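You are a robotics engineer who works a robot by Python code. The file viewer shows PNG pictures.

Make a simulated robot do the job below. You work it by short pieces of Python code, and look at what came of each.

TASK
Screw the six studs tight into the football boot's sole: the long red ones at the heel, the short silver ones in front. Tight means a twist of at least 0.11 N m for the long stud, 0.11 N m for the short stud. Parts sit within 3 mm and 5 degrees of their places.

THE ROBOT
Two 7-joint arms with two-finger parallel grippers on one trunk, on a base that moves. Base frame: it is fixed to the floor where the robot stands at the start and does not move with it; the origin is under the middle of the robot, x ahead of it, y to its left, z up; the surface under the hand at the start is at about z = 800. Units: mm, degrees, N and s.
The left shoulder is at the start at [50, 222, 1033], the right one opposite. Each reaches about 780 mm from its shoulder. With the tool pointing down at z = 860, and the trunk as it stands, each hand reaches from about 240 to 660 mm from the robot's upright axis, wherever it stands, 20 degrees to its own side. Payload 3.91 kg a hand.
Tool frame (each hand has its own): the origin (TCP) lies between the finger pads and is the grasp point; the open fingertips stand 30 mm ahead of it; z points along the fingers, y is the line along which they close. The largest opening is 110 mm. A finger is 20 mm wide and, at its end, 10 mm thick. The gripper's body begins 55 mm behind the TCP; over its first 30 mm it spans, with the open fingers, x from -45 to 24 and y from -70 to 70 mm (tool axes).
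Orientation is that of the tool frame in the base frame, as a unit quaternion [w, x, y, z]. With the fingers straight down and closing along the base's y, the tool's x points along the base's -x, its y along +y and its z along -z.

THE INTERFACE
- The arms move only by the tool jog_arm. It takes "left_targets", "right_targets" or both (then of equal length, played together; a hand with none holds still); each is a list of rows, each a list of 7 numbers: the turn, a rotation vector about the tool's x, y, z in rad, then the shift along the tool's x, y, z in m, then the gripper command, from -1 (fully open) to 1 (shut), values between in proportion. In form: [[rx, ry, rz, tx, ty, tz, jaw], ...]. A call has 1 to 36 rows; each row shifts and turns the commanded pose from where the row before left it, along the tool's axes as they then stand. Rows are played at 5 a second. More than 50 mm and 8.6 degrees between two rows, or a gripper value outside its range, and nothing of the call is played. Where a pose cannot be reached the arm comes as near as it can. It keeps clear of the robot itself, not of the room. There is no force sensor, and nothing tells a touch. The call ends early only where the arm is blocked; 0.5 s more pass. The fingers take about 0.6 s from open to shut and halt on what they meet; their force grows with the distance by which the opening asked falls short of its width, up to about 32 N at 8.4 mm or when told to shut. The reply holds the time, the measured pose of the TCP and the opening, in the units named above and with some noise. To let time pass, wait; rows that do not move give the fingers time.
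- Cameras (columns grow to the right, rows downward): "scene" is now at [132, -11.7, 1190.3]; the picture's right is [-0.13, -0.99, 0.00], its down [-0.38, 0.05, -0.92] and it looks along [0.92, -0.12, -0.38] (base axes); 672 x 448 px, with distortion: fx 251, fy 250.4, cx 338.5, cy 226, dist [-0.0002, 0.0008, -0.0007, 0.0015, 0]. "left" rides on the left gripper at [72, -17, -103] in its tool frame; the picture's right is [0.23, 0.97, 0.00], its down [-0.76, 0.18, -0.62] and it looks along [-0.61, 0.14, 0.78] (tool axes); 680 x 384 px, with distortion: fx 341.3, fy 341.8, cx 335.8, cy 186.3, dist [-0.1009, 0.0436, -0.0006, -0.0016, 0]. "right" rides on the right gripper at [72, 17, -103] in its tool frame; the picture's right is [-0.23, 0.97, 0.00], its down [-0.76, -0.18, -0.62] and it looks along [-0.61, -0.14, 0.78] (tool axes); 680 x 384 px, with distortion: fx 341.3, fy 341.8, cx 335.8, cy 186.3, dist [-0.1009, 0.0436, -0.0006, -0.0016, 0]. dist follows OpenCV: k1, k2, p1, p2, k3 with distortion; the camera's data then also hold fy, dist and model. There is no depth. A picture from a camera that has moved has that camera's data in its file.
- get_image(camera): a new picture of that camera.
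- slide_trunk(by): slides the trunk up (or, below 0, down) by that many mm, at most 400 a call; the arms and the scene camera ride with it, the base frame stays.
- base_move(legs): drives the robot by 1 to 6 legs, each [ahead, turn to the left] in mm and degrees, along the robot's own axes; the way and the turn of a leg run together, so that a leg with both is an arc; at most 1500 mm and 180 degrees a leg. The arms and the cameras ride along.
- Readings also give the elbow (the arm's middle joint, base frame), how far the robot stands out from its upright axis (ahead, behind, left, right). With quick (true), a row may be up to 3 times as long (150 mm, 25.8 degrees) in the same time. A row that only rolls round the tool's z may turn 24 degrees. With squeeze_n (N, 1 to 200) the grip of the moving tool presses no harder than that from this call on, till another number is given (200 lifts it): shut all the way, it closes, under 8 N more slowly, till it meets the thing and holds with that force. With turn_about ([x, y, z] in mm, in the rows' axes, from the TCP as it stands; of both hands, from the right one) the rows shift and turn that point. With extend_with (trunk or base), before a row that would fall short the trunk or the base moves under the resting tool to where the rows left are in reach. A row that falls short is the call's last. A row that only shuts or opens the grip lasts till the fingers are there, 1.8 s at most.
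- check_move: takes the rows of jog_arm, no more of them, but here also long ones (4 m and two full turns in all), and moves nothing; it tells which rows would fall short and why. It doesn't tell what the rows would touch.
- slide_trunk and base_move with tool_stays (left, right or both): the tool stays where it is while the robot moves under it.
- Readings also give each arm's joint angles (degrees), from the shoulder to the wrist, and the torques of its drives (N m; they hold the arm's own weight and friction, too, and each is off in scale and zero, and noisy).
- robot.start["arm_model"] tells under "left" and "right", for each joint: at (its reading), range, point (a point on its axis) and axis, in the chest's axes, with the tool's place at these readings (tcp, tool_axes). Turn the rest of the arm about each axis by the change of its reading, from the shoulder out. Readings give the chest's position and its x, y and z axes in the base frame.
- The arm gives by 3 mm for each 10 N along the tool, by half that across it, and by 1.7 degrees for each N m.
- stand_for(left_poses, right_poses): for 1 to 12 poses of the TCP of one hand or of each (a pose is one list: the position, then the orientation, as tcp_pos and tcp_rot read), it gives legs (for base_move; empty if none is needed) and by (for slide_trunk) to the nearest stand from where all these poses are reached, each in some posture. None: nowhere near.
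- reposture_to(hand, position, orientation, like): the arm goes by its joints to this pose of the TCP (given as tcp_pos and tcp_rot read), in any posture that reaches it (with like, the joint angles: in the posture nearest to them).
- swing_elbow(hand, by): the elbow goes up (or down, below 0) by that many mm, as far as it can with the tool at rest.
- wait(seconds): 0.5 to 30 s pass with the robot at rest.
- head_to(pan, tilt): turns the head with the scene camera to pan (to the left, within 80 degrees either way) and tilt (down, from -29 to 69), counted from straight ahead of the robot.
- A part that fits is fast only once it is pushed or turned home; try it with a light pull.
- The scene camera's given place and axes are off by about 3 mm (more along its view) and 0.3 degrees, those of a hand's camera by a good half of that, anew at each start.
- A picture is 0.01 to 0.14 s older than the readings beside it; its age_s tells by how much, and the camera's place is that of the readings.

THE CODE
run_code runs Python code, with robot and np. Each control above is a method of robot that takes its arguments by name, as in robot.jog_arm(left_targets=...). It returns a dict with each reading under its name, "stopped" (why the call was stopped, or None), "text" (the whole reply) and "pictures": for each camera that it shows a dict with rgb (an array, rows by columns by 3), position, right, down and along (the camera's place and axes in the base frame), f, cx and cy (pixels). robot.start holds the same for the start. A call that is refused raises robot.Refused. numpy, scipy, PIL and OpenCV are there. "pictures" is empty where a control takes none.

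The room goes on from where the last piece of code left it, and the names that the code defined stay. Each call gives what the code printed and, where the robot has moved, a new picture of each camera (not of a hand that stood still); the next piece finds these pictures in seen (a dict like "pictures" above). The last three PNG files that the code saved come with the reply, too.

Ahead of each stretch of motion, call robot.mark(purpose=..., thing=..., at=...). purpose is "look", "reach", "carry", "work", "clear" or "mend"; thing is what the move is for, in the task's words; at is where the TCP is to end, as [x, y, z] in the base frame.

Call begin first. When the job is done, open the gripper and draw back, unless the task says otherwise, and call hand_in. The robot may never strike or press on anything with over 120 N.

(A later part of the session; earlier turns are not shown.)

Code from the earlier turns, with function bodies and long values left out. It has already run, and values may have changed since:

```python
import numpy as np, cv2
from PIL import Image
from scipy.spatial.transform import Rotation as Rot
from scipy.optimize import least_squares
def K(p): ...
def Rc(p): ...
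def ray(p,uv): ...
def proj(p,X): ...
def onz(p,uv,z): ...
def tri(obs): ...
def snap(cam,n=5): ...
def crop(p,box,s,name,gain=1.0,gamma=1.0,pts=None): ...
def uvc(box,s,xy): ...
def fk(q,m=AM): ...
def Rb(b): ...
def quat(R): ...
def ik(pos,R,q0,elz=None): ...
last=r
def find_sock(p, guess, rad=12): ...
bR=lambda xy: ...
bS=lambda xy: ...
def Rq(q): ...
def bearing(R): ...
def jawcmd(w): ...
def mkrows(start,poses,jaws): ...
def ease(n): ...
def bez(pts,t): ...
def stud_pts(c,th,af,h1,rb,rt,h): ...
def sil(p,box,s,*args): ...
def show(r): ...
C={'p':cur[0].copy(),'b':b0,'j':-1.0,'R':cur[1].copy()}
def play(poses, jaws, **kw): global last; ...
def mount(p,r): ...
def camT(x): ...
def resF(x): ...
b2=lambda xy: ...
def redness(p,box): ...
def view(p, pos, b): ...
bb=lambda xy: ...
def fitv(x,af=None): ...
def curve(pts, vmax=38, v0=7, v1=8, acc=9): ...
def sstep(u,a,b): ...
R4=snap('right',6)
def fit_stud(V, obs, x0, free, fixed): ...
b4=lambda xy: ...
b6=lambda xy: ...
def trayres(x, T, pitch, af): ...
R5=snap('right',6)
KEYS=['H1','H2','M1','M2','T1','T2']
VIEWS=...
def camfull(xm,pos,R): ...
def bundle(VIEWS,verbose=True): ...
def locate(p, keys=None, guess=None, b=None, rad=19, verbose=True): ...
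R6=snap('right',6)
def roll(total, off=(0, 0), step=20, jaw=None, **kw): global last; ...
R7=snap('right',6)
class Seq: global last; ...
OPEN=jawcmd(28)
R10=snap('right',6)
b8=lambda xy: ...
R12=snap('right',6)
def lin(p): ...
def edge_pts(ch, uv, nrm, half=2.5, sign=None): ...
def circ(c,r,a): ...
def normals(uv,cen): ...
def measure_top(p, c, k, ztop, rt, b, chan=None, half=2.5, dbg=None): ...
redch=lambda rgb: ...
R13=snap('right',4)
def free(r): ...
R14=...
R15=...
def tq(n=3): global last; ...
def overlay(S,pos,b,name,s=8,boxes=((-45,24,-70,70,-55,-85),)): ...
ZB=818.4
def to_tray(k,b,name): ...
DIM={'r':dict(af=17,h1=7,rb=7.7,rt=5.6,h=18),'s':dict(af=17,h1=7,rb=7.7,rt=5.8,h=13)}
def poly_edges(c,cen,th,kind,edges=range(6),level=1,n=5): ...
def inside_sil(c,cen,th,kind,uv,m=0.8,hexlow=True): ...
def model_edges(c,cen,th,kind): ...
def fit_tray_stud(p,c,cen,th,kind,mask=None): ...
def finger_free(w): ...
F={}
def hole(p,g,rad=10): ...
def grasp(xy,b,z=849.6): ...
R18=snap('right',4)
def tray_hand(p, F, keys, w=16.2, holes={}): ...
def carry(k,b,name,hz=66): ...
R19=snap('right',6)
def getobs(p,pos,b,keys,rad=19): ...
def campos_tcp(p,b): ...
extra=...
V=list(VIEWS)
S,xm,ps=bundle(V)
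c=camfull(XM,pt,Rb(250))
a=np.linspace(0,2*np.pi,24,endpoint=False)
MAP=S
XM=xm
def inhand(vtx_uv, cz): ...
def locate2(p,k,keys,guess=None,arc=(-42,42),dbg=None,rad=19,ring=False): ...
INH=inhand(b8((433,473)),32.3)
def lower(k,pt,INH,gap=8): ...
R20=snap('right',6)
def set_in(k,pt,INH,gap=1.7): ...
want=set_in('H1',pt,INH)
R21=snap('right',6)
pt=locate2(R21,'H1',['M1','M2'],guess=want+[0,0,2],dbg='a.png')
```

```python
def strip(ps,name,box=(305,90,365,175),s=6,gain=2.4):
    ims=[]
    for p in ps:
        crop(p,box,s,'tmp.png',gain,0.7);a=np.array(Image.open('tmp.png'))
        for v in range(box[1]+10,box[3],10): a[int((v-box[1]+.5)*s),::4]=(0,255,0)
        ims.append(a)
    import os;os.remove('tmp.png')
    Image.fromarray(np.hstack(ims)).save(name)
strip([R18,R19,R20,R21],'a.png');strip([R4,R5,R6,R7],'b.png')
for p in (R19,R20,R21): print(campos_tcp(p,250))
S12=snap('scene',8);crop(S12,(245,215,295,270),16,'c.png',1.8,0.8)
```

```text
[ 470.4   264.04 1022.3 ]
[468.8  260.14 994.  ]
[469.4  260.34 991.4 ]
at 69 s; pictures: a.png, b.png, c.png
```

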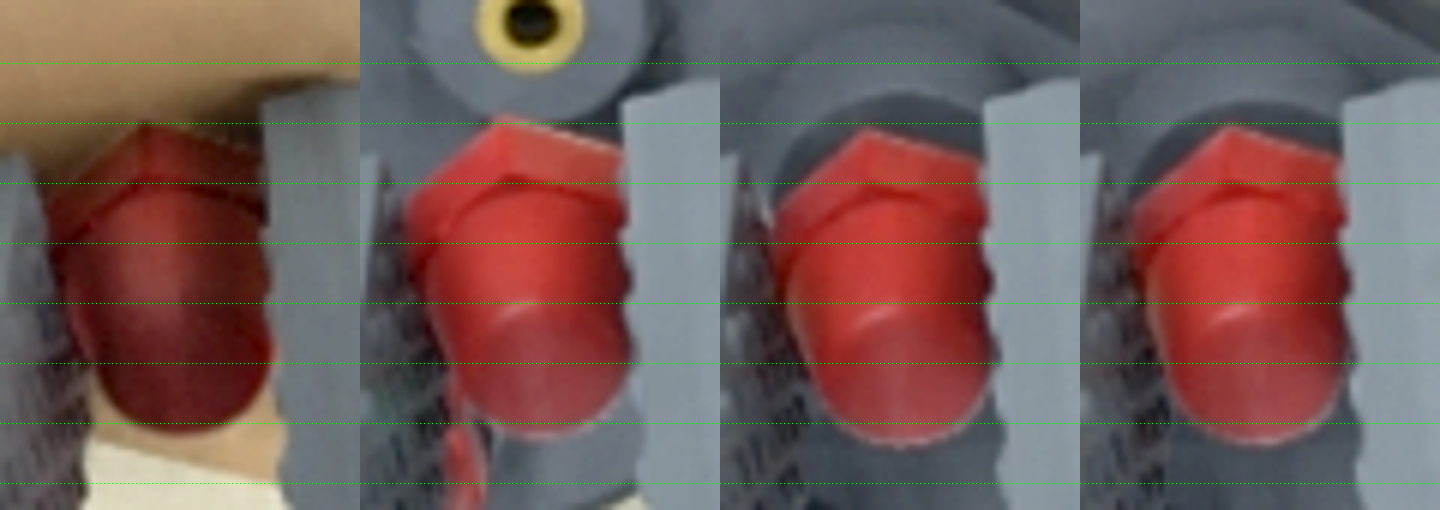

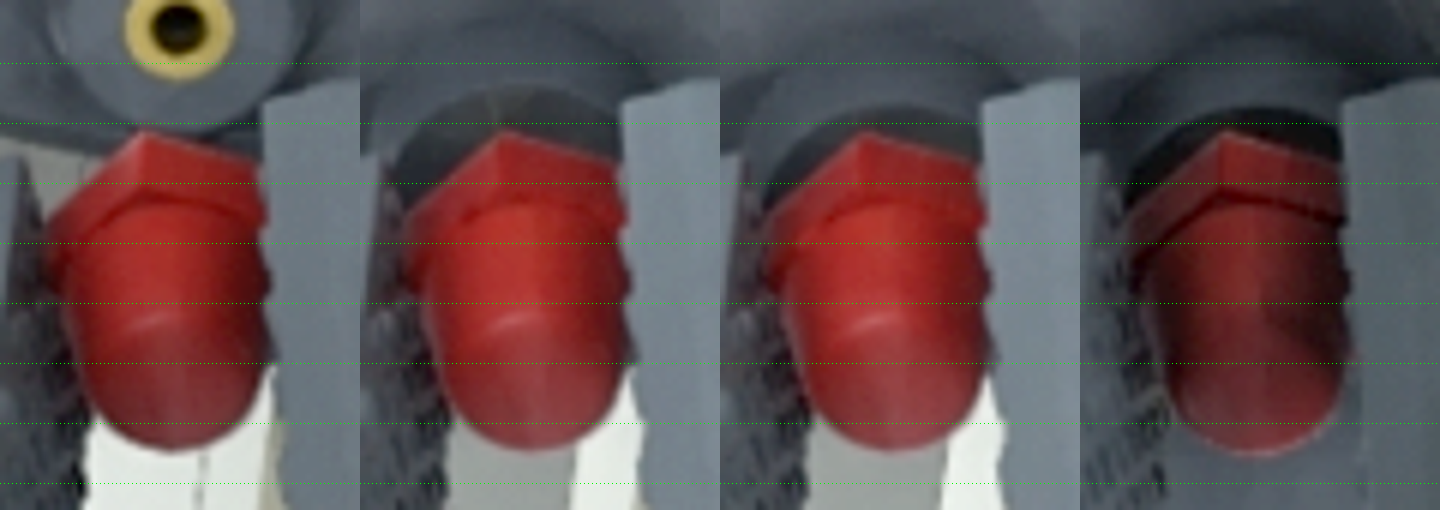

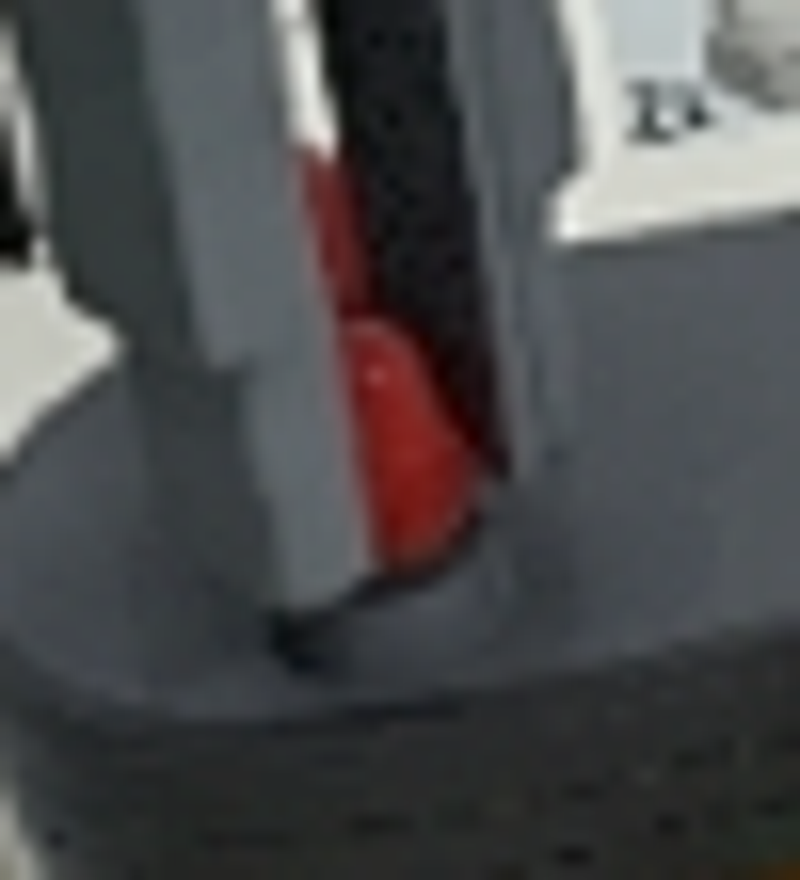

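```python
INH=inhand((329.4,110.6),33);print(INH)
Seq().add(p=C['p']+[-0.8,-1.4,0.6]).run()
r=roll(300,(INH[0],0),step=22);TOT=300
def pull_test(dz=4.5):
    a=snap('right',3);p0=C['p'].copy()
    Seq().add(p=p0+[0,0,dz/2]).add(p=p0+[0,0,dz]).run()
    b=snap('right',3)
    g=lambda p:cv2.cvtColor(p['rgb'],cv2.COLOR_RGB2GRAY).astype(np.float32)
    ta=g(a)[55:112,300:347];res=cv2.matchTemplate(cv2.resize(g(b)[47:120,292:355],None,fx=4,fy=4,interpolation=cv2.INTER_CUBIC),cv2.resize(ta[:50],None,fx=4,fy=4,interpolation=cv2.INTER_CUBIC),cv2.TM_CCOEFF_NORMED)
    j=np.unravel_index(res.argmax(),res.shape);sh=np.array([j[1],j[0]])/4-8
    print('boss shift in picture under the pull (px)',sh,'score %.2f'%res.max())
    strip([a,b],'a.png',box=(295,70,375,175),s=8)
    return sh,a,b
sh,Ra,Rb_=pull_test()
```

```text
[-1.37  0.11 33.  ]
t 69.8 stop None pos [469.7, 261.3, 990.3] b 249.80 z [ 0.22 -0.12] w 16.1 q [108.3, 18.8, -88.2, 81.6, -74.0, 100.2, -148.0] tq [12.34, 1.03, 3.59, -1.24, 0.0, -0.02, -0.04] chest [69.0, 23.0, 1033.8]
t 73.1 stop None pos [471.1, 261.2, 991.4] b 309.43 z [0.15 0.06] w 16.1 q [134.2, 10.8, -127.3, 81.5, -42.0, 77.0, 137.7] tq [12.15, 0.56, 2.3, -3.15, 0.31, 0.1, -0.08] chest [70.0, 23.6, 1032.7]
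t 73.6 stop None pos [471.2, 261.4, 991.4] b 309.59 z [ 0.16 -0.2 ] w 16.1 q [134.1, 10.6, -127.2, 81.2, -41.9, 77.3, 137.6] tq [15.29, 1.82, 4.57, -6.21, 0.02, -0.21, -0.16] chest [70.2, 23.6, 1032.5]
boss shift in picture under the pull (px) [0. 0.] score 0.99
at 74 s; pictures: scene, right, a.png
```

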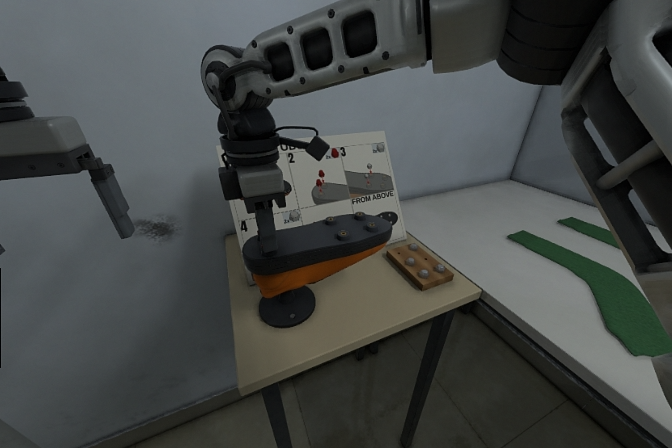

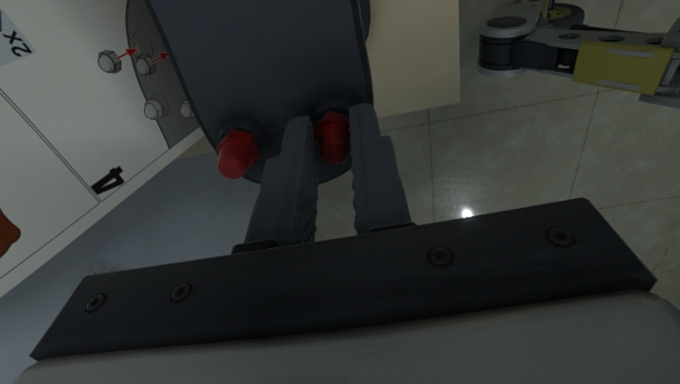

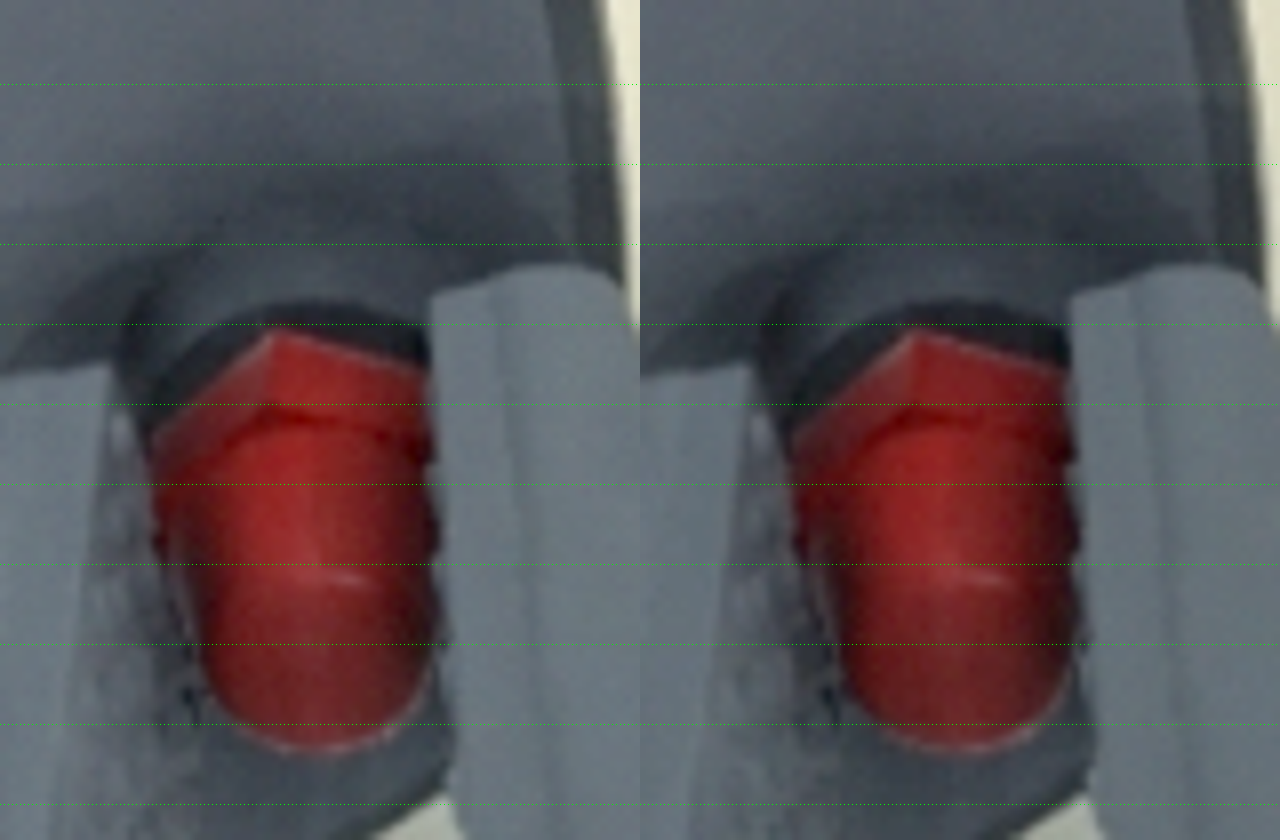

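```python
HT={'r':18.3,'s':13.3}
def check(k,keys,kind,exp_gap,name='a.png'):
    p=snap('right',4);pt=locate2(p,k,keys,guess=MAP[k]+[0,0,32.2])
    c=camfull(XM,pt,C['R'])
    zt,ref,d2,db=measure_top(p,c,k,MAP[k][2]+HT[kind]+exp_gap,DIM[kind]['rt'],C['b'],dbg=name)
    print('TOT',TOT,'top above socket %.2f'%(zt-MAP[k][2]),'rim ref %.2f'%ref,'expected gap %.2f'%exp_gap)
    return p,pt,zt-MAP[k][2]
def regrip(s,k,pt):
    d=MAP[k]+[0,0,32.2]-pt
    if np.abs(d).max()>0.7: s.add(p=s.p+d)
    return s.add(j=1)
def unwind_first(k,cmd_off,dz,back=300):
    s=Seq().add(p=C['p']-[0,0,dz]).add(j=OPEN);s.add(p=MAP[k]+[0,0,32.2]-cmd_off,b=s.b+8);s.roll(-(back-8));return s.run()
unwind_first('H1',np.array([-0.4,-0.6,0.3]),2.5)
gapf=lambda T:(1440-T)/360*0.8
for i in range(3):
    p,pt,h=check('H1',['M1','M2'],'r',gapf(TOT),'abc'[i]+'.png')
    if abs(h-HT['r']-gapf(TOT))>0.9: print('height unexpected');break
    r=regrip(Seq(),'H1',pt).roll(300).run();TOT+=300
    if not (r['right_grip_width']<16.5 and r['right_joint torques'][6]<0.06 and r['stopped'] is None): print('not free');break
    Seq().add(j=OPEN).roll(-300 if i<2 else -240).run()
print(TOT,C['b'])
```

```text
t 77.5 stop None pos [470.5, 261.9, 986.3] b 250.05 z [ 0.06 -0.09] w 27.9 q [108.6, 18.6, -89.0, 81.4, -73.5, 99.4, -148.6] tq [13.93, 0.77, 4.57, -1.91, 0.1, 0.2, -0.11] chest [69.3, 22.8, 1031.6]
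locate2 ['M1', 'M2'] pos [470.1  261.94 987.43] minus cmd [-0.69 -0.43  0.39] without rim [-0.53 -0.31  0.48] rot [-0.01 -0.05  0.09] chi2 1.8
TOT 300 top above socket 21.76 rim ref 0.21 expected gap 2.53
height unexpected
300 249.99999999999986
at 77 s; pictures: scene, right, a.png
```

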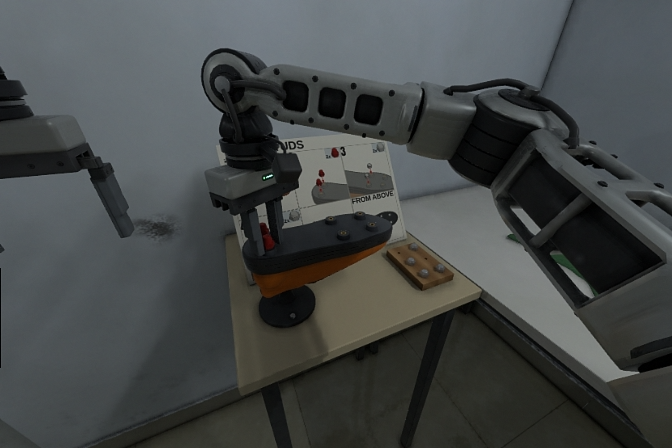

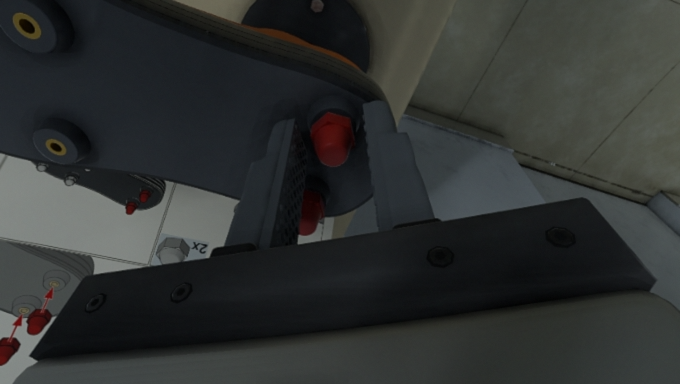

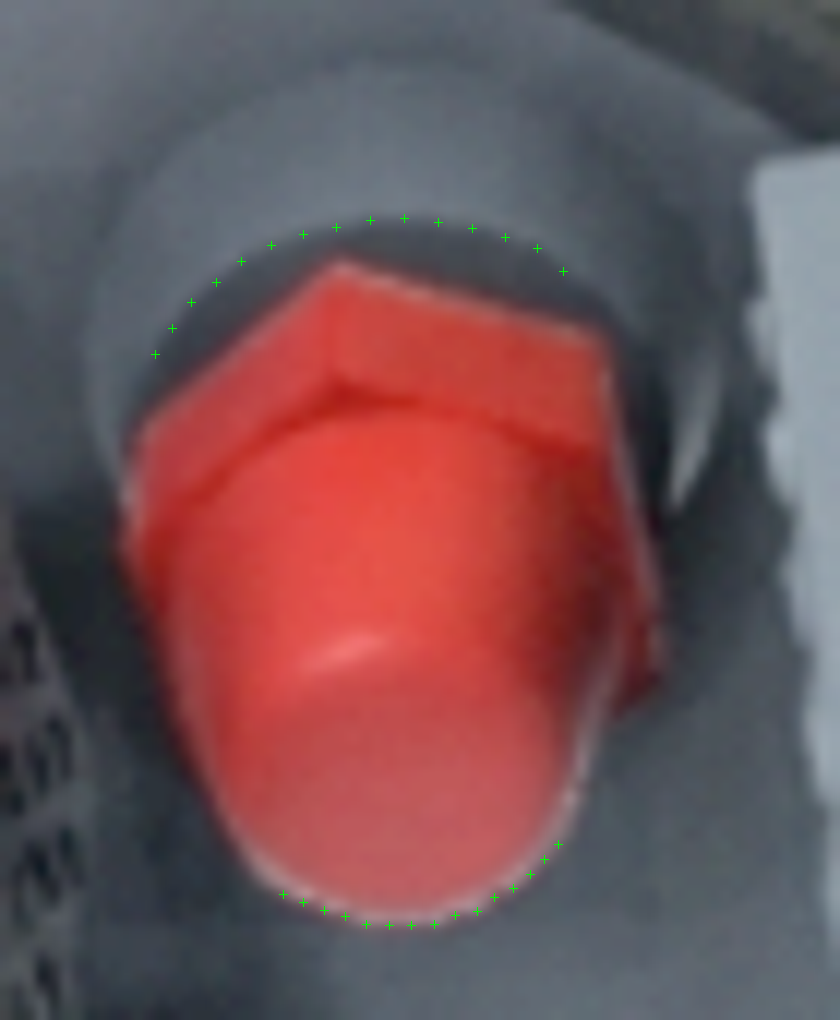

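```python
def strokes(k,keys,kind,pt,ht,n=3,lastback=240):
    global TOT
    for i in range(n):
        if i>0 or pt is None:
            p,pt,h=check(k,keys,kind,gapf(TOT),'abc'[i]+'.png')
            if h-ht-gapf(TOT)<-0.7: print('lower than expected');return False
        r=regrip(Seq(),k,pt).roll(300).run();TOT+=300
        if not (r['right_grip_width']<16.5 and r['right_joint torques'][6]<0.06 and r['stopped'] is None): print('not free');return False
        Seq().add(j=OPEN).roll(-300 if i<n-1 else -lastback).run()
    return True
ok=strokes('H1',['M1','M2'],'r',pt,19.2)
print(ok,TOT,C['b'])
if ok:
    R22=snap('right',4)
    c=camfull(XM,C['p'],C['R']);print({k:proj(c,MAP[k])[0] for k in KEYS})
    crop(R22,(290,80,380,180),10,'a.png',2.6,0.7)
```

```text
t 81.0 stop None pos [470.2, 262.7, 985.3] b 309.59 z [ 0. -0.] w 15.8 q [133.8, 10.7, -127.5, 81.7, -41.9, 76.3, 137.7] tq [13.66, 1.88, 2.2, -5.68, -0.29, 0.06, -0.08] chest [69.7, 22.6, 1033.5]
t 84.5 stop None pos [470.6, 260.8, 986.4] b 250.05 z [-0.04  0.25] w 27.7 q [107.7, 19.2, -88.3, 82.0, -74.2, 99.4, -148.3] tq [14.32, 0.53, 4.77, -2.09, -0.08, -0.01, -0.13] chest [69.2, 22.6, 1034.2]
locate2 ['M1', 'M2'] pos [470.51 261.38 986.37] minus cmd [-0.27 -0.99 -0.67] without rim [-0.5  -1.05 -0.64] rot [ 0.01  0.05 -0.06] chi2 2.0
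TOT 600 top above socket 20.96 rim ref 0.15 expected gap 1.87
t 88.2 stop None pos [470.6, 261.3, 986.2] b 309.59 z [ 0.21 -0.1 ] w 15.9 q [133.7, 10.7, -127.0, 81.7, -42.6, 76.7, 138.3] tq [14.94, 0.97, 4.84, -4.7, 0.56, -0.36, -0.02] chest [69.8, 23.3, 1033.5]
t 91.7 stop None pos [470.2, 263.0, 986.7] b 250.21 z [-0.13  0.19] w 27.7 q [107.9, 18.7, -88.3, 81.4, -74.0, 99.6, -148.6] tq [14.14, 0.38, 4.48, -2.4, 0.03, 0.16, -0.07] chest [68.1, 24.0, 1033.8]
locate2 ['M1', 'M2'] pos [469.96 262.86 987.34] minus cmd [-0.7   0.1  -0.67] without rim [-0.66 -0.02 -0.83] rot [-0.02  0.05  0.11] chi2 2.2
TOT 900 top above socket 20.15 rim ref 0.18 expected gap 1.20
t 95.2 stop None pos [469.9, 260.9, 986.8] b 309.84 z [0.1  0.21] w 15.7 q [133.4, 11.4, -126.2, 82.0, -43.2, 76.9, 138.3] tq [14.91, 2.22, 2.72, -5.04, -0.19, 0.61, -0.05] chest [69.0, 23.5, 1032.2]
t 98.3 stop None pos [470.2, 261.1, 988.7] b 189.87 z [-0.13  0.1 ] w 27.9 q [111.0, 19.0, -92.6, 81.8, -70.9, 96.9, -89.2] tq [15.06, 0.74, 4.87, -2.81, 0.03, 0.2, -0.12] chest [68.9, 23.6, 1034.0]
True 1200 189.99999999999986
{'H1': array([333.75, 126.06]), 'H2': array([394.54, 185.9 ]), 'M1': array([172.23, 243.62]), 'M2': array([246.67, 286.21]), 'T1': array([135.69, 286.06]), 'T2': array([193.38, 314.15])}
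at 98 s; pictures: scene, right, b.png, c.png, a.png
```

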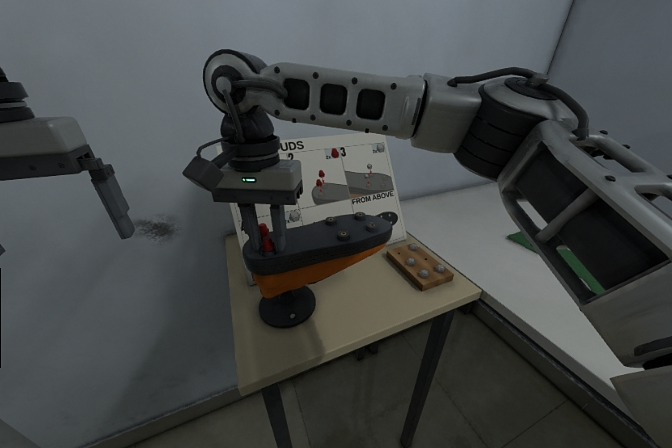

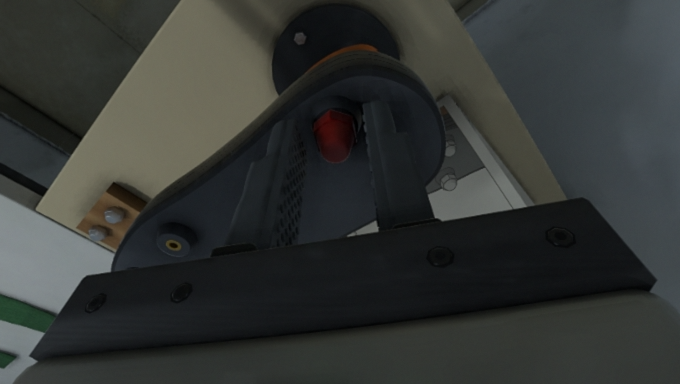

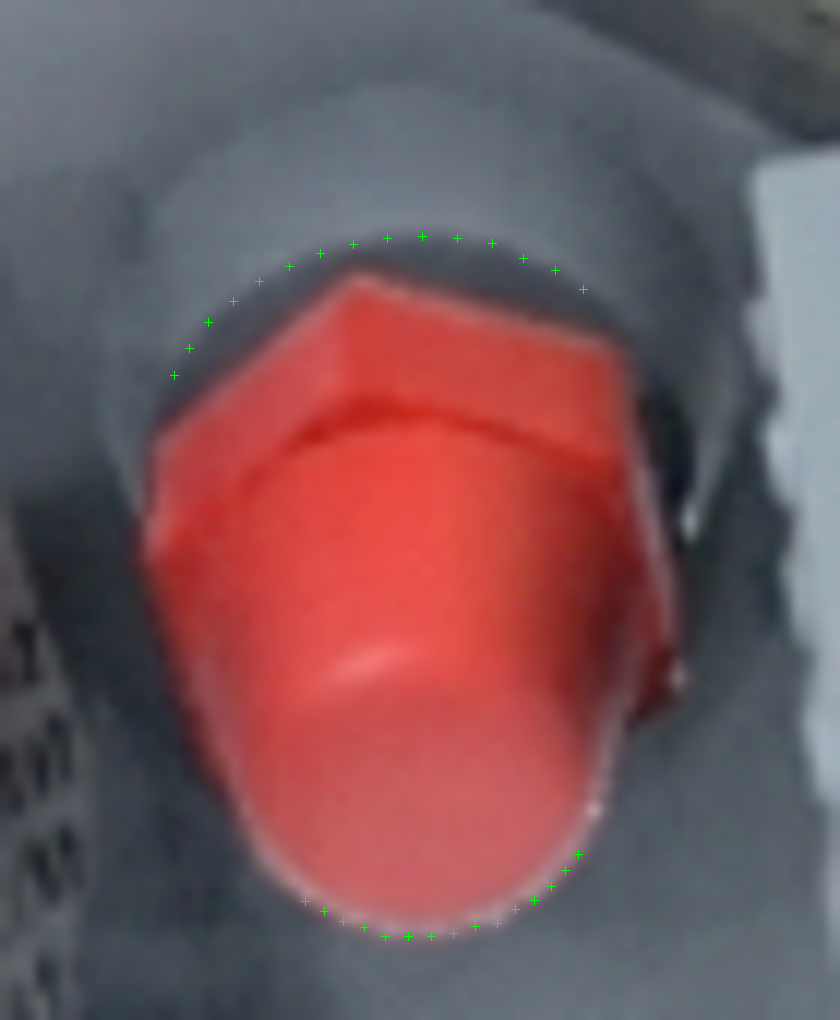

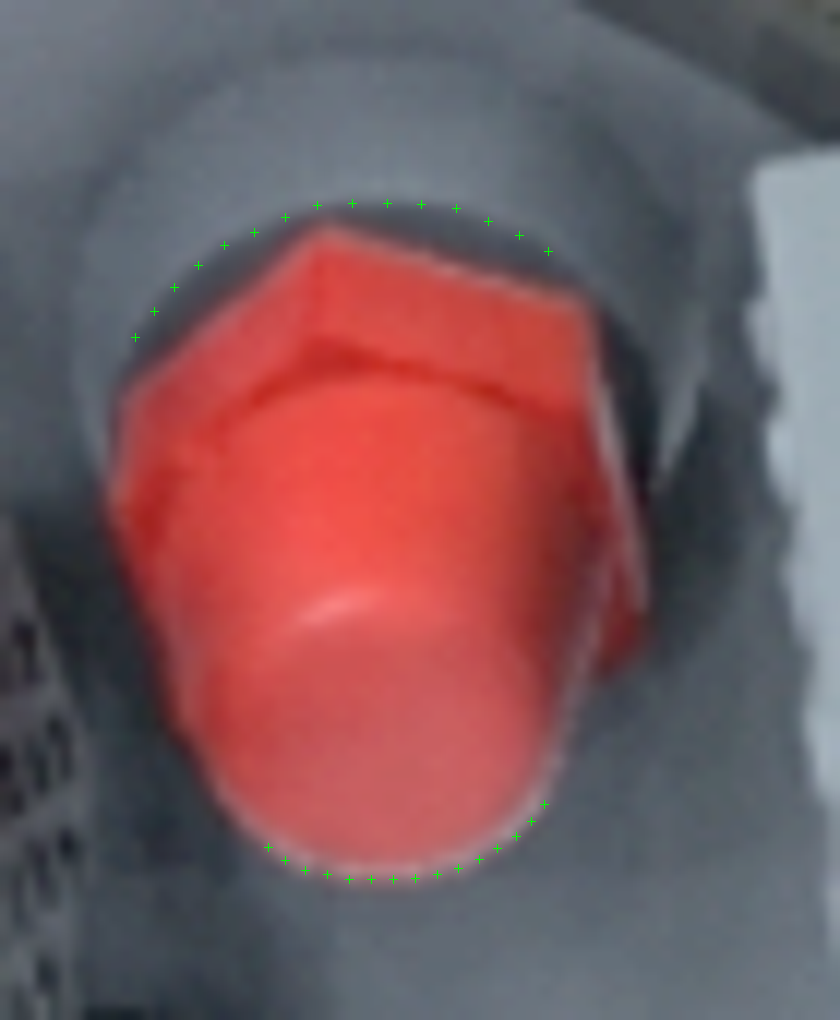

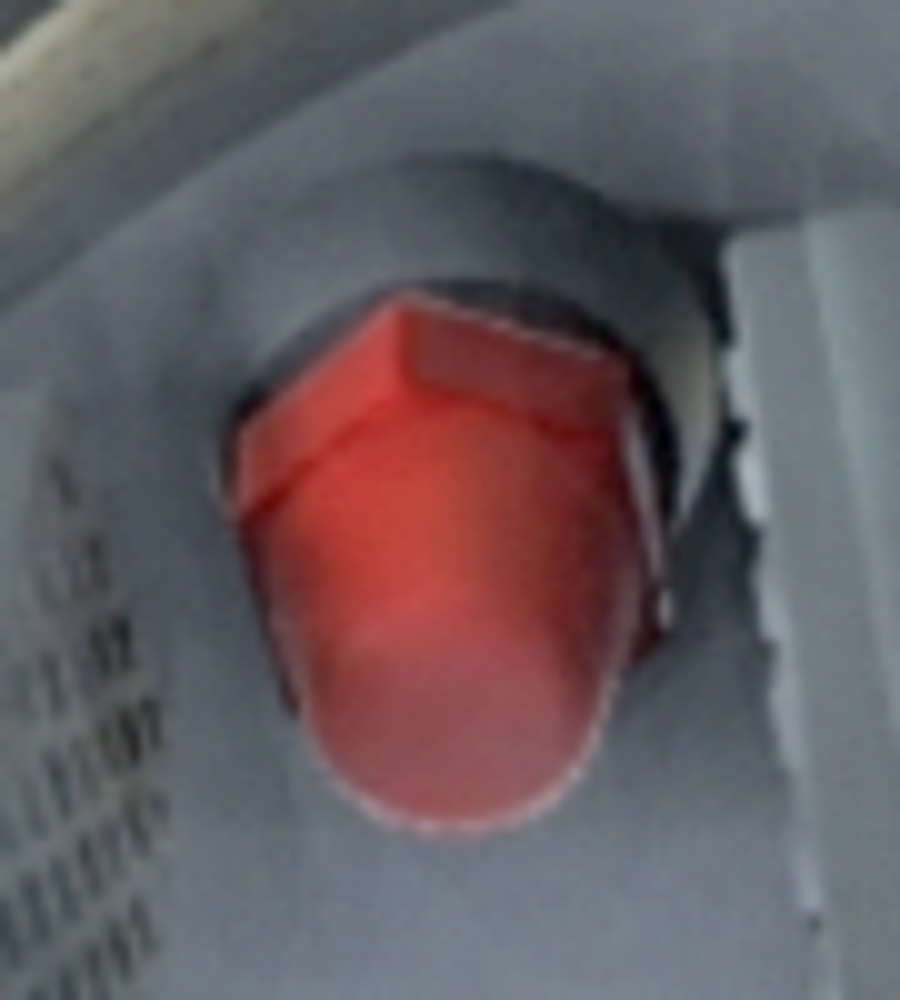

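```python
import inspect
src_limit=255
def finish(k,pt,first=190,maxturn=275):
    global TOT
    r=regrip(Seq(),k,pt).roll(first).run();TOT+=first;done=first;t=r['right_joint torques'][6]
    while done<maxturn and r['stopped'] is None:
        if t>0.17 or r['right_grip_width']>16.7: break
        a=8 if t>0.03 or TOT>=1430 else (20 if TOT<1415 else 12)
        r=Seq().roll(a).run();TOT+=a;done+=a;t=r['right_joint torques'][6];print('TOT',TOT)
    m=tq(2);print('twist about %.2f N m'%((t+2*m)/3+0.08));return m
pt=locate2(R22,'H1',[],guess=(np.array(last['right_tcp_pos'])+campos_tcp(R22,C['b']))/2)
m=finish('H1',pt)
R23=snap('right',4);crop(R23,(290,80,380,180),10,'a.png',2.6,0.7)
```

```text
locate2 [] pos [470.02 261.17 988.71] minus cmd [-1.06 -0.5   0.69] without rim [-1.16 -0.54  0.84] rot [ 0. -0. -0.] chi2 2.4
t 101.2 stop None pos [469.8, 262.2, 987.5] b 359.43 z [0.   0.11] w 15.8 q [127.2, 14.8, -116.6, 81.7, -52.0, 82.4, 93.5] tq [12.69, 1.7, 2.49, -3.52, -0.08, 0.59, -0.08] chest [68.8, 24.3, 1033.6]
t 101.8 stop None pos [469.8, 262.2, 987.4] b 339.61 z [-0.07  0.25] w 15.8 q [129.1, 13.9, -119.4, 81.8, -49.5, 80.6, 112.0] tq [12.83, 0.8, 2.48, -3.78, 0.03, 0.13, -0.04] chest [68.8, 24.1, 1033.6]
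TOT 1410
t 102.5 stop None pos [470.0, 262.4, 987.4] b 319.87 z [-0.07  0.15] w 15.8 q [131.7, 12.2, -123.8, 81.6, -45.4, 78.3, 129.4] tq [13.08, 3.11, 1.82, -4.09, -0.44, 0.5, 0.06] chest [68.7, 23.3, 1033.4]
TOT 1430
t 103.0 stop None pos [470.1, 262.3, 987.3] b 312.10 z [-0.37  0.29] w 15.8 q [132.4, 11.9, -125.1, 81.7, -44.1, 77.4, 136.5] tq [12.93, 2.11, 1.43, -3.95, -0.29, 0.39, 0.1] chest [68.7, 23.3, 1033.5]
TOT 1438
t 103.5 stop None pos [470.3, 262.0, 987.3] b 304.46 z [-0.1   0.31] w 16.0 q [133.3, 11.3, -126.4, 81.8, -43.0, 76.7, 143.3] tq [13.19, 1.98, 1.13, -4.78, -0.38, 0.39, 0.4] chest [68.8, 23.2, 1033.4]
TOT 1446
tq7 [0.29, 0.26] mean 0.275 w 16.0
twist about 0.40 N m
at 105 s; pictures: scene, right, a.png
```

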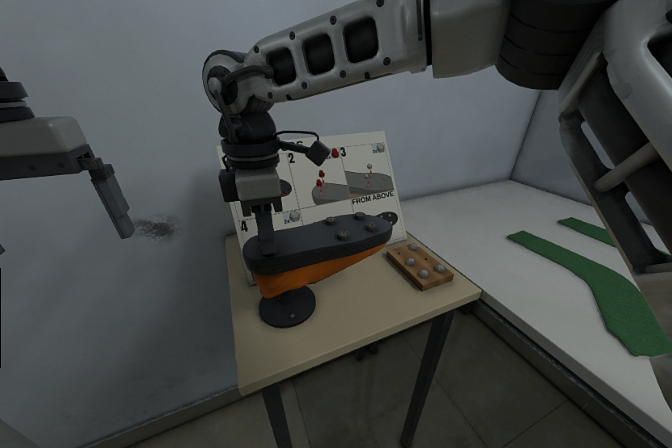

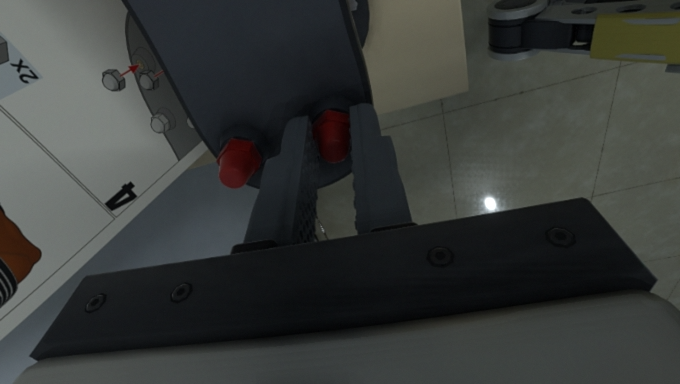

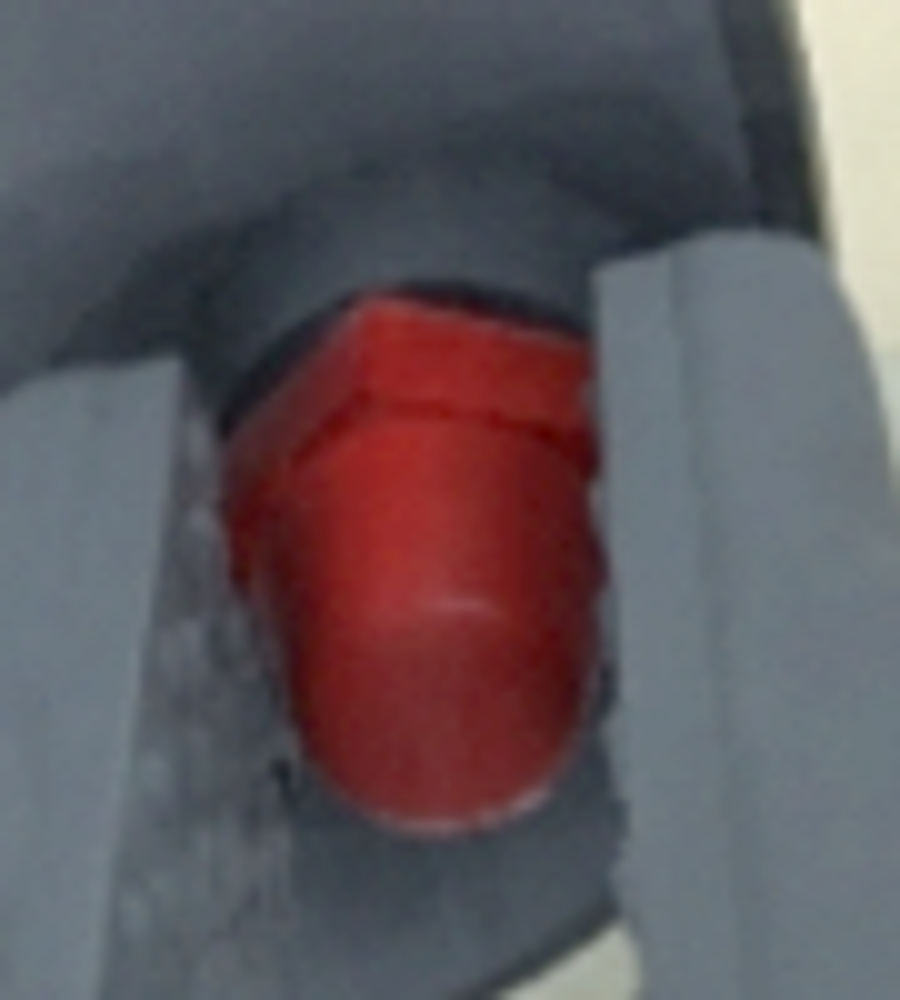

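```python
TR={k:F[k][:2].copy() for k in F}
def to_tray(k,b,name):
    p0=C['p'].copy();hov=np.r_[TR[k],886.];d=hov[:2]-p0[:2];L=np.linalg.norm(d);e=np.r_[d/L,0];H=np.r_[TR[k],0]
    pts=[p0,p0+[0,0,12],p0+[0,0,26]+3*e,p0+[0,0,38]+22*e]
    if L>150: pts.append(np.r_[p0[:2]+d*0.55,p0[2]+42])
    pts+=[H-42*e+[0,0,p0[2]+30],H-10*e+[0,0,985],H+[0,0,940],H+[0,0,912],hov]
    X,u=curve(pts);B=C['b']+(b-C['b'])*sstep(u,0.08,0.72)
    assert np.abs(np.diff(np.r_[C['b'],B])).max()<8.5
    robot.mark(purpose="clear",thing="tightened stud",at=list(p0))
    Seq().add(j=OPEN).run()
    robot.mark(purpose="reach",thing=name,at=list(np.r_[TR[k],848.8]))
    s=Seq()
    for p,b_ in zip(X,B): s.add(p=p,b=b_)
    return s.run()
def tray_fit(p,keys,name='a.png'):
    c=camfull(XM,C['p'],C['R']);E=[];Fk={}
    for k in keys:
        uv=proj(c,np.r_[TR[k],ZB+7])[0]
        if not(20<uv[0]<660 and 10<uv[1]<200): continue
        try:
            x,e,m,gro=fit_tray_stud(p,c,np.r_[TR[k],ZB],188.7,k[0],finger_free(28));E.append(e);Fk[k]=x;print(k,x,x[:2]-TR[k],len(e),round(m,2),round(gro,2))
        except Exception as ex: print(k,'no fit',ex)
    crop(p,(180,0,480,170),4,name,2.0,0.8,pts=np.vstack(E));return Fk
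r=to_tray('s1',-21.3,"first short silver stud")
R24=snap('right',6);F2=tray_fit(R24,['s1','s2','s3','s4'])
```

```text
t 105.1 stop None pos [470.9, 261.1, 984.7] b 303.95 z [0.01 0.26] w 28.3 q [133.3, 11.3, -126.6, 82.0, -43.0, 76.5, 144.0] tq [14.21, 2.71, 3.05, -4.66, 0.04, 0.19, -0.08] chest [69.0, 23.2, 1033.4]
t 108.8 stop None pos [637.8, 7.0, 885.1] b 338.32 z [ 0.09 -0.13] w 28.3 q [121.5, 63.4, -122.8, 97.5, -77.2, 84.4, 88.4] tq [11.41, -2.81, 5.04, -1.84, -0.03, 0.07, -0.16] chest [70.6, 23.0, 1032.6]
s1 [638.21   5.03 189.13] [ 0.26 -0.59] 26 0.18 0.18
s2 [673.04  33.59 189.78] [ 0.24 -0.17] 24 0.09 0.32
s3 [666.01 -28.98 189.04] [ 0.62 -0.4 ] 19 0.07 0.28
at 109 s; pictures: scene, right, a.png
```

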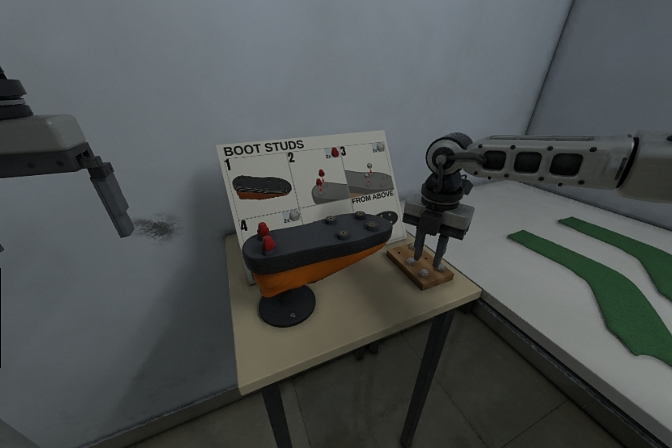

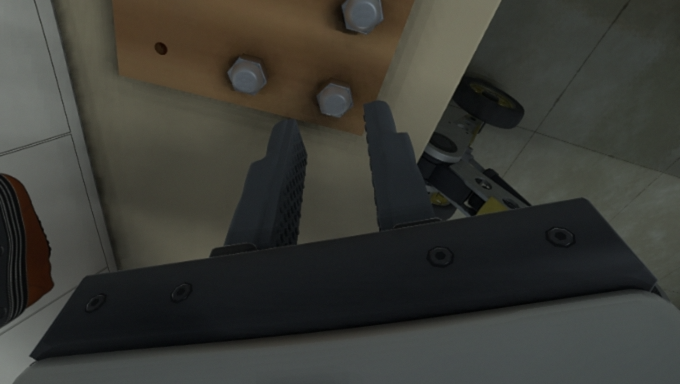

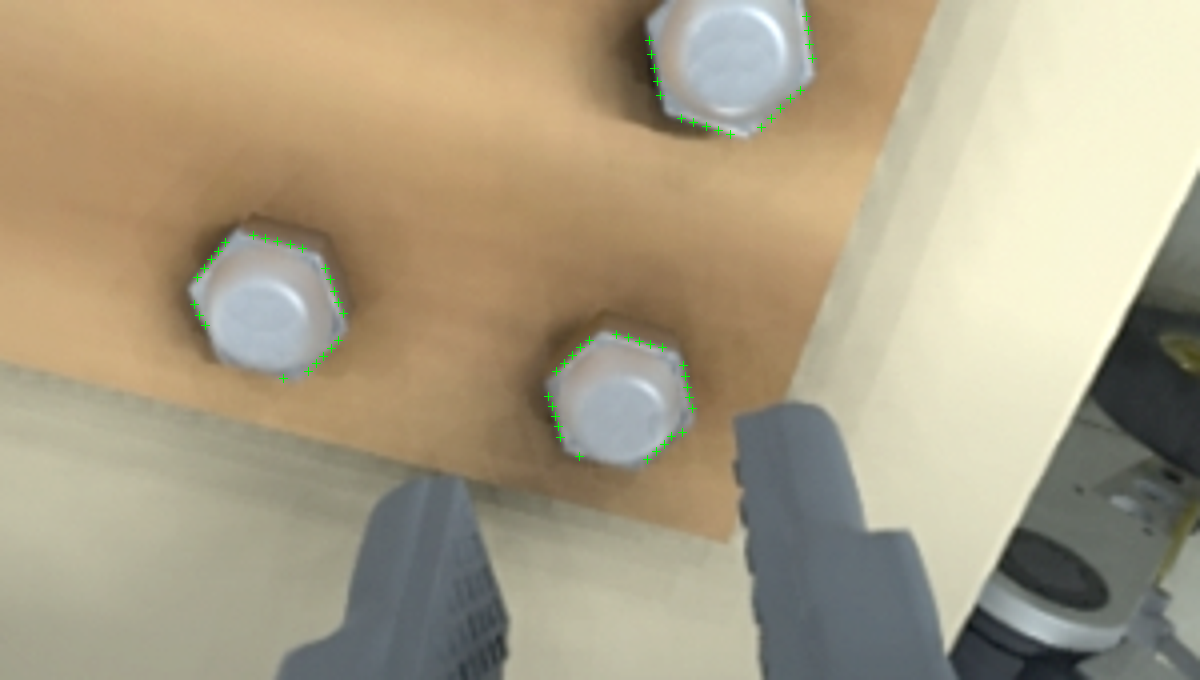

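```python
r=grasp(F2['s1'][:2],-20.8,848.6)
R25=snap('right',4)
c=camfull(XM,C['p'],C['R'])
ph=tray_hand(R25,F2,['s2','s3'])
INH=C['R'].T@(np.r_[F2['s1'][:2],ZB]-ph);print('in hand',INH, 'reading',last['right_tcp_pos'],campos_tcp(R25,C['b']))
crop(R25,(290,80,380,180),10,'a.png',2.2,0.8)
```

```text
t 110.4 stop None pos [637.8, 5.3, 848.1] b 339.02 z [ 0.07 -0.25] w 16.1 q [116.9, 64.0, -123.8, 98.2, -79.9, 79.4, 88.2] tq [10.19, -2.81, 4.45, -1.45, -0.04, -0.02, -0.03] chest [70.4, 22.9, 1032.6]
tray hand [-0.06 -0.96 -0.09 -0.    0.    0.  ] chi2 0.2
in hand [-0.29 -0.92 30.11] reading [637.8, 5.3, 848.1] [637.43   5.26 848.3 ]
at 110 s; pictures: scene, right, a.png
```

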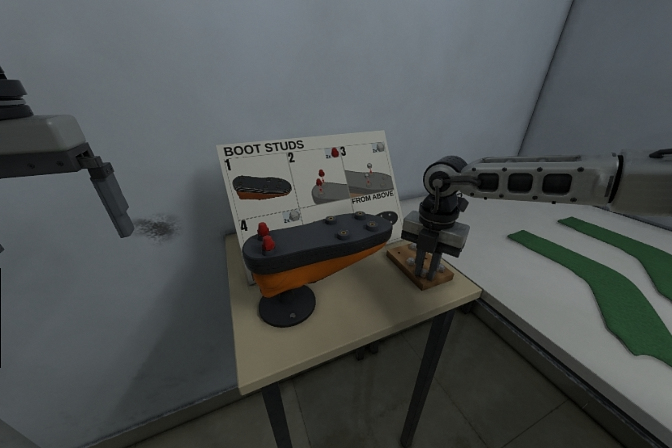

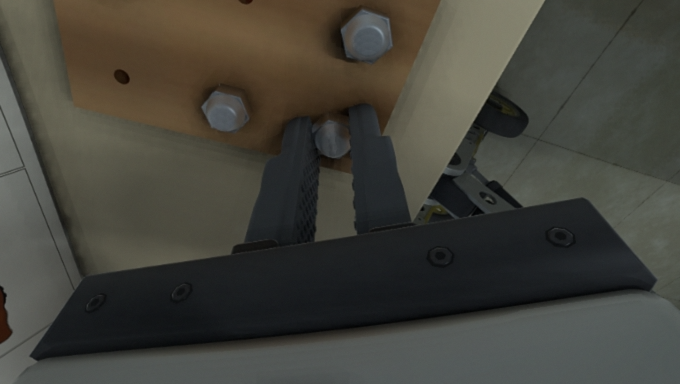

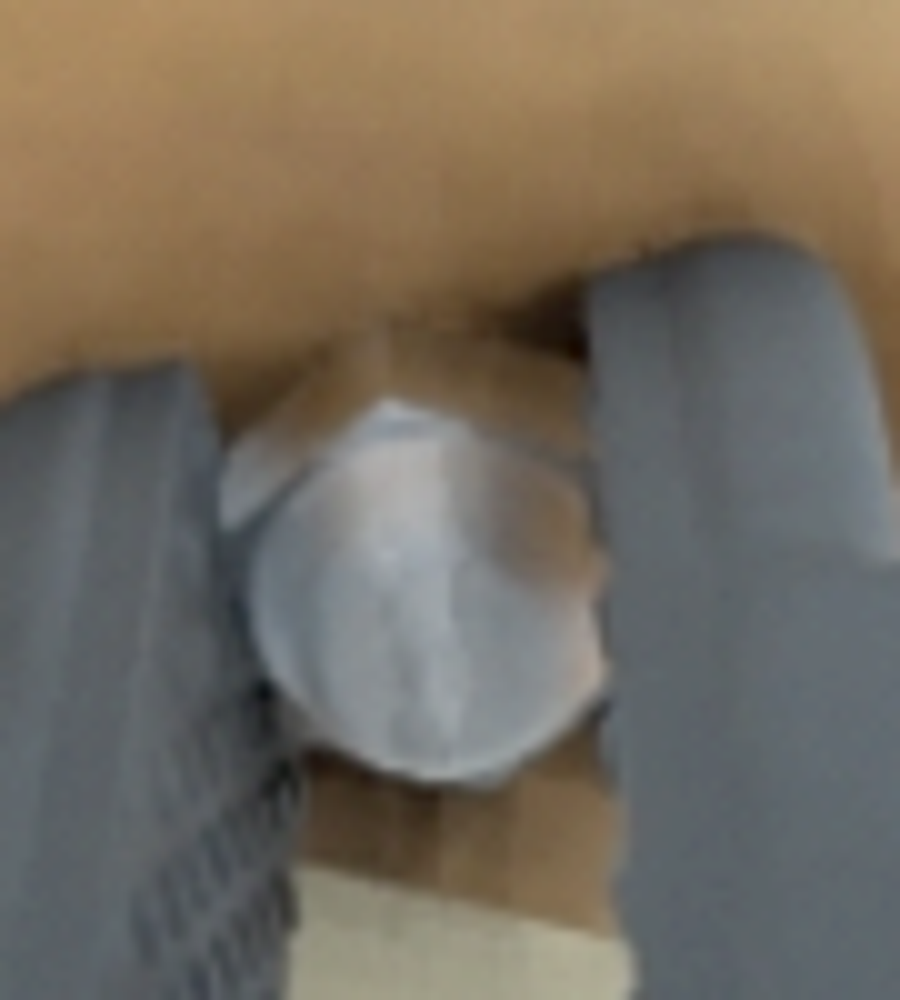

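```python
s,T=carry('M2',232,"first short silver stud to the far middle socket");print(T)
assert np.abs(np.diff(T[:,3])).max()<25
r=s.run(quick=True)
R26=snap('right',6)
pt,ob=locate(R26,['M2','T2','T1','M1']);print(campos_tcp(R26,C['b']))
crop(R26,(290,70,380,170),10,'a.png',2.2,0.8)
```

```text
18 rows, max turn 18.917006802721104
[[ 638.21    5.03  855.56  -20.8 ]
 [ 638.21    5.03  870.47  -20.8 ]
 [ 638.21    5.03  892.33  -20.8 ]
 [ 638.2     5.06  914.2   -12.2 ]
 [ 638.01    5.78  936.05    5.  ]
 [ 637.61    7.29  957.86   23.91]
 [ 636.73   10.65  979.41   42.83]
 [ 634.7    18.35  999.74   61.75]
 [ 631.47   30.61 1017.41   80.66]
 [ 626.8    48.35 1029.14   99.58]
 [ 621.38   68.94 1033.16  118.5 ]
 [ 615.81   90.08 1033.6   137.41]
 [ 610.24  111.22 1033.86  156.33]
 [ 604.67  132.37 1033.99  175.25]
 [ 599.11  153.48 1033.26  194.17]
 [ 593.68  174.11 1028.53  213.08]
 [ 589.83  188.74 1023.65  226.84]
 [ 587.91  196.02 1021.09  232.  ]]
t 114.5 stop None pos [586.5, 195.2, 1018.6] b 232.11 z [ 0.41 -0.06] w 16.1 q [112.7, 29.6, -93.6, 71.3, -73.9, 103.5, -151.8] tq [14.8, -0.21, 4.93, -1.38, 0.04, 0.06, -0.09] chest [70.3, 24.1, 1034.3]
locate ['M2', 'T2'] pos [ 586.85  194.73 1020.05] minus cmd [-1.06 -1.29 -1.04] rot [-0.01 -0.01  0.1 ] chi2 0.4
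[ 586.62  195.87 1020.  ]
at 114 s; pictures: scene, right, a.png
```

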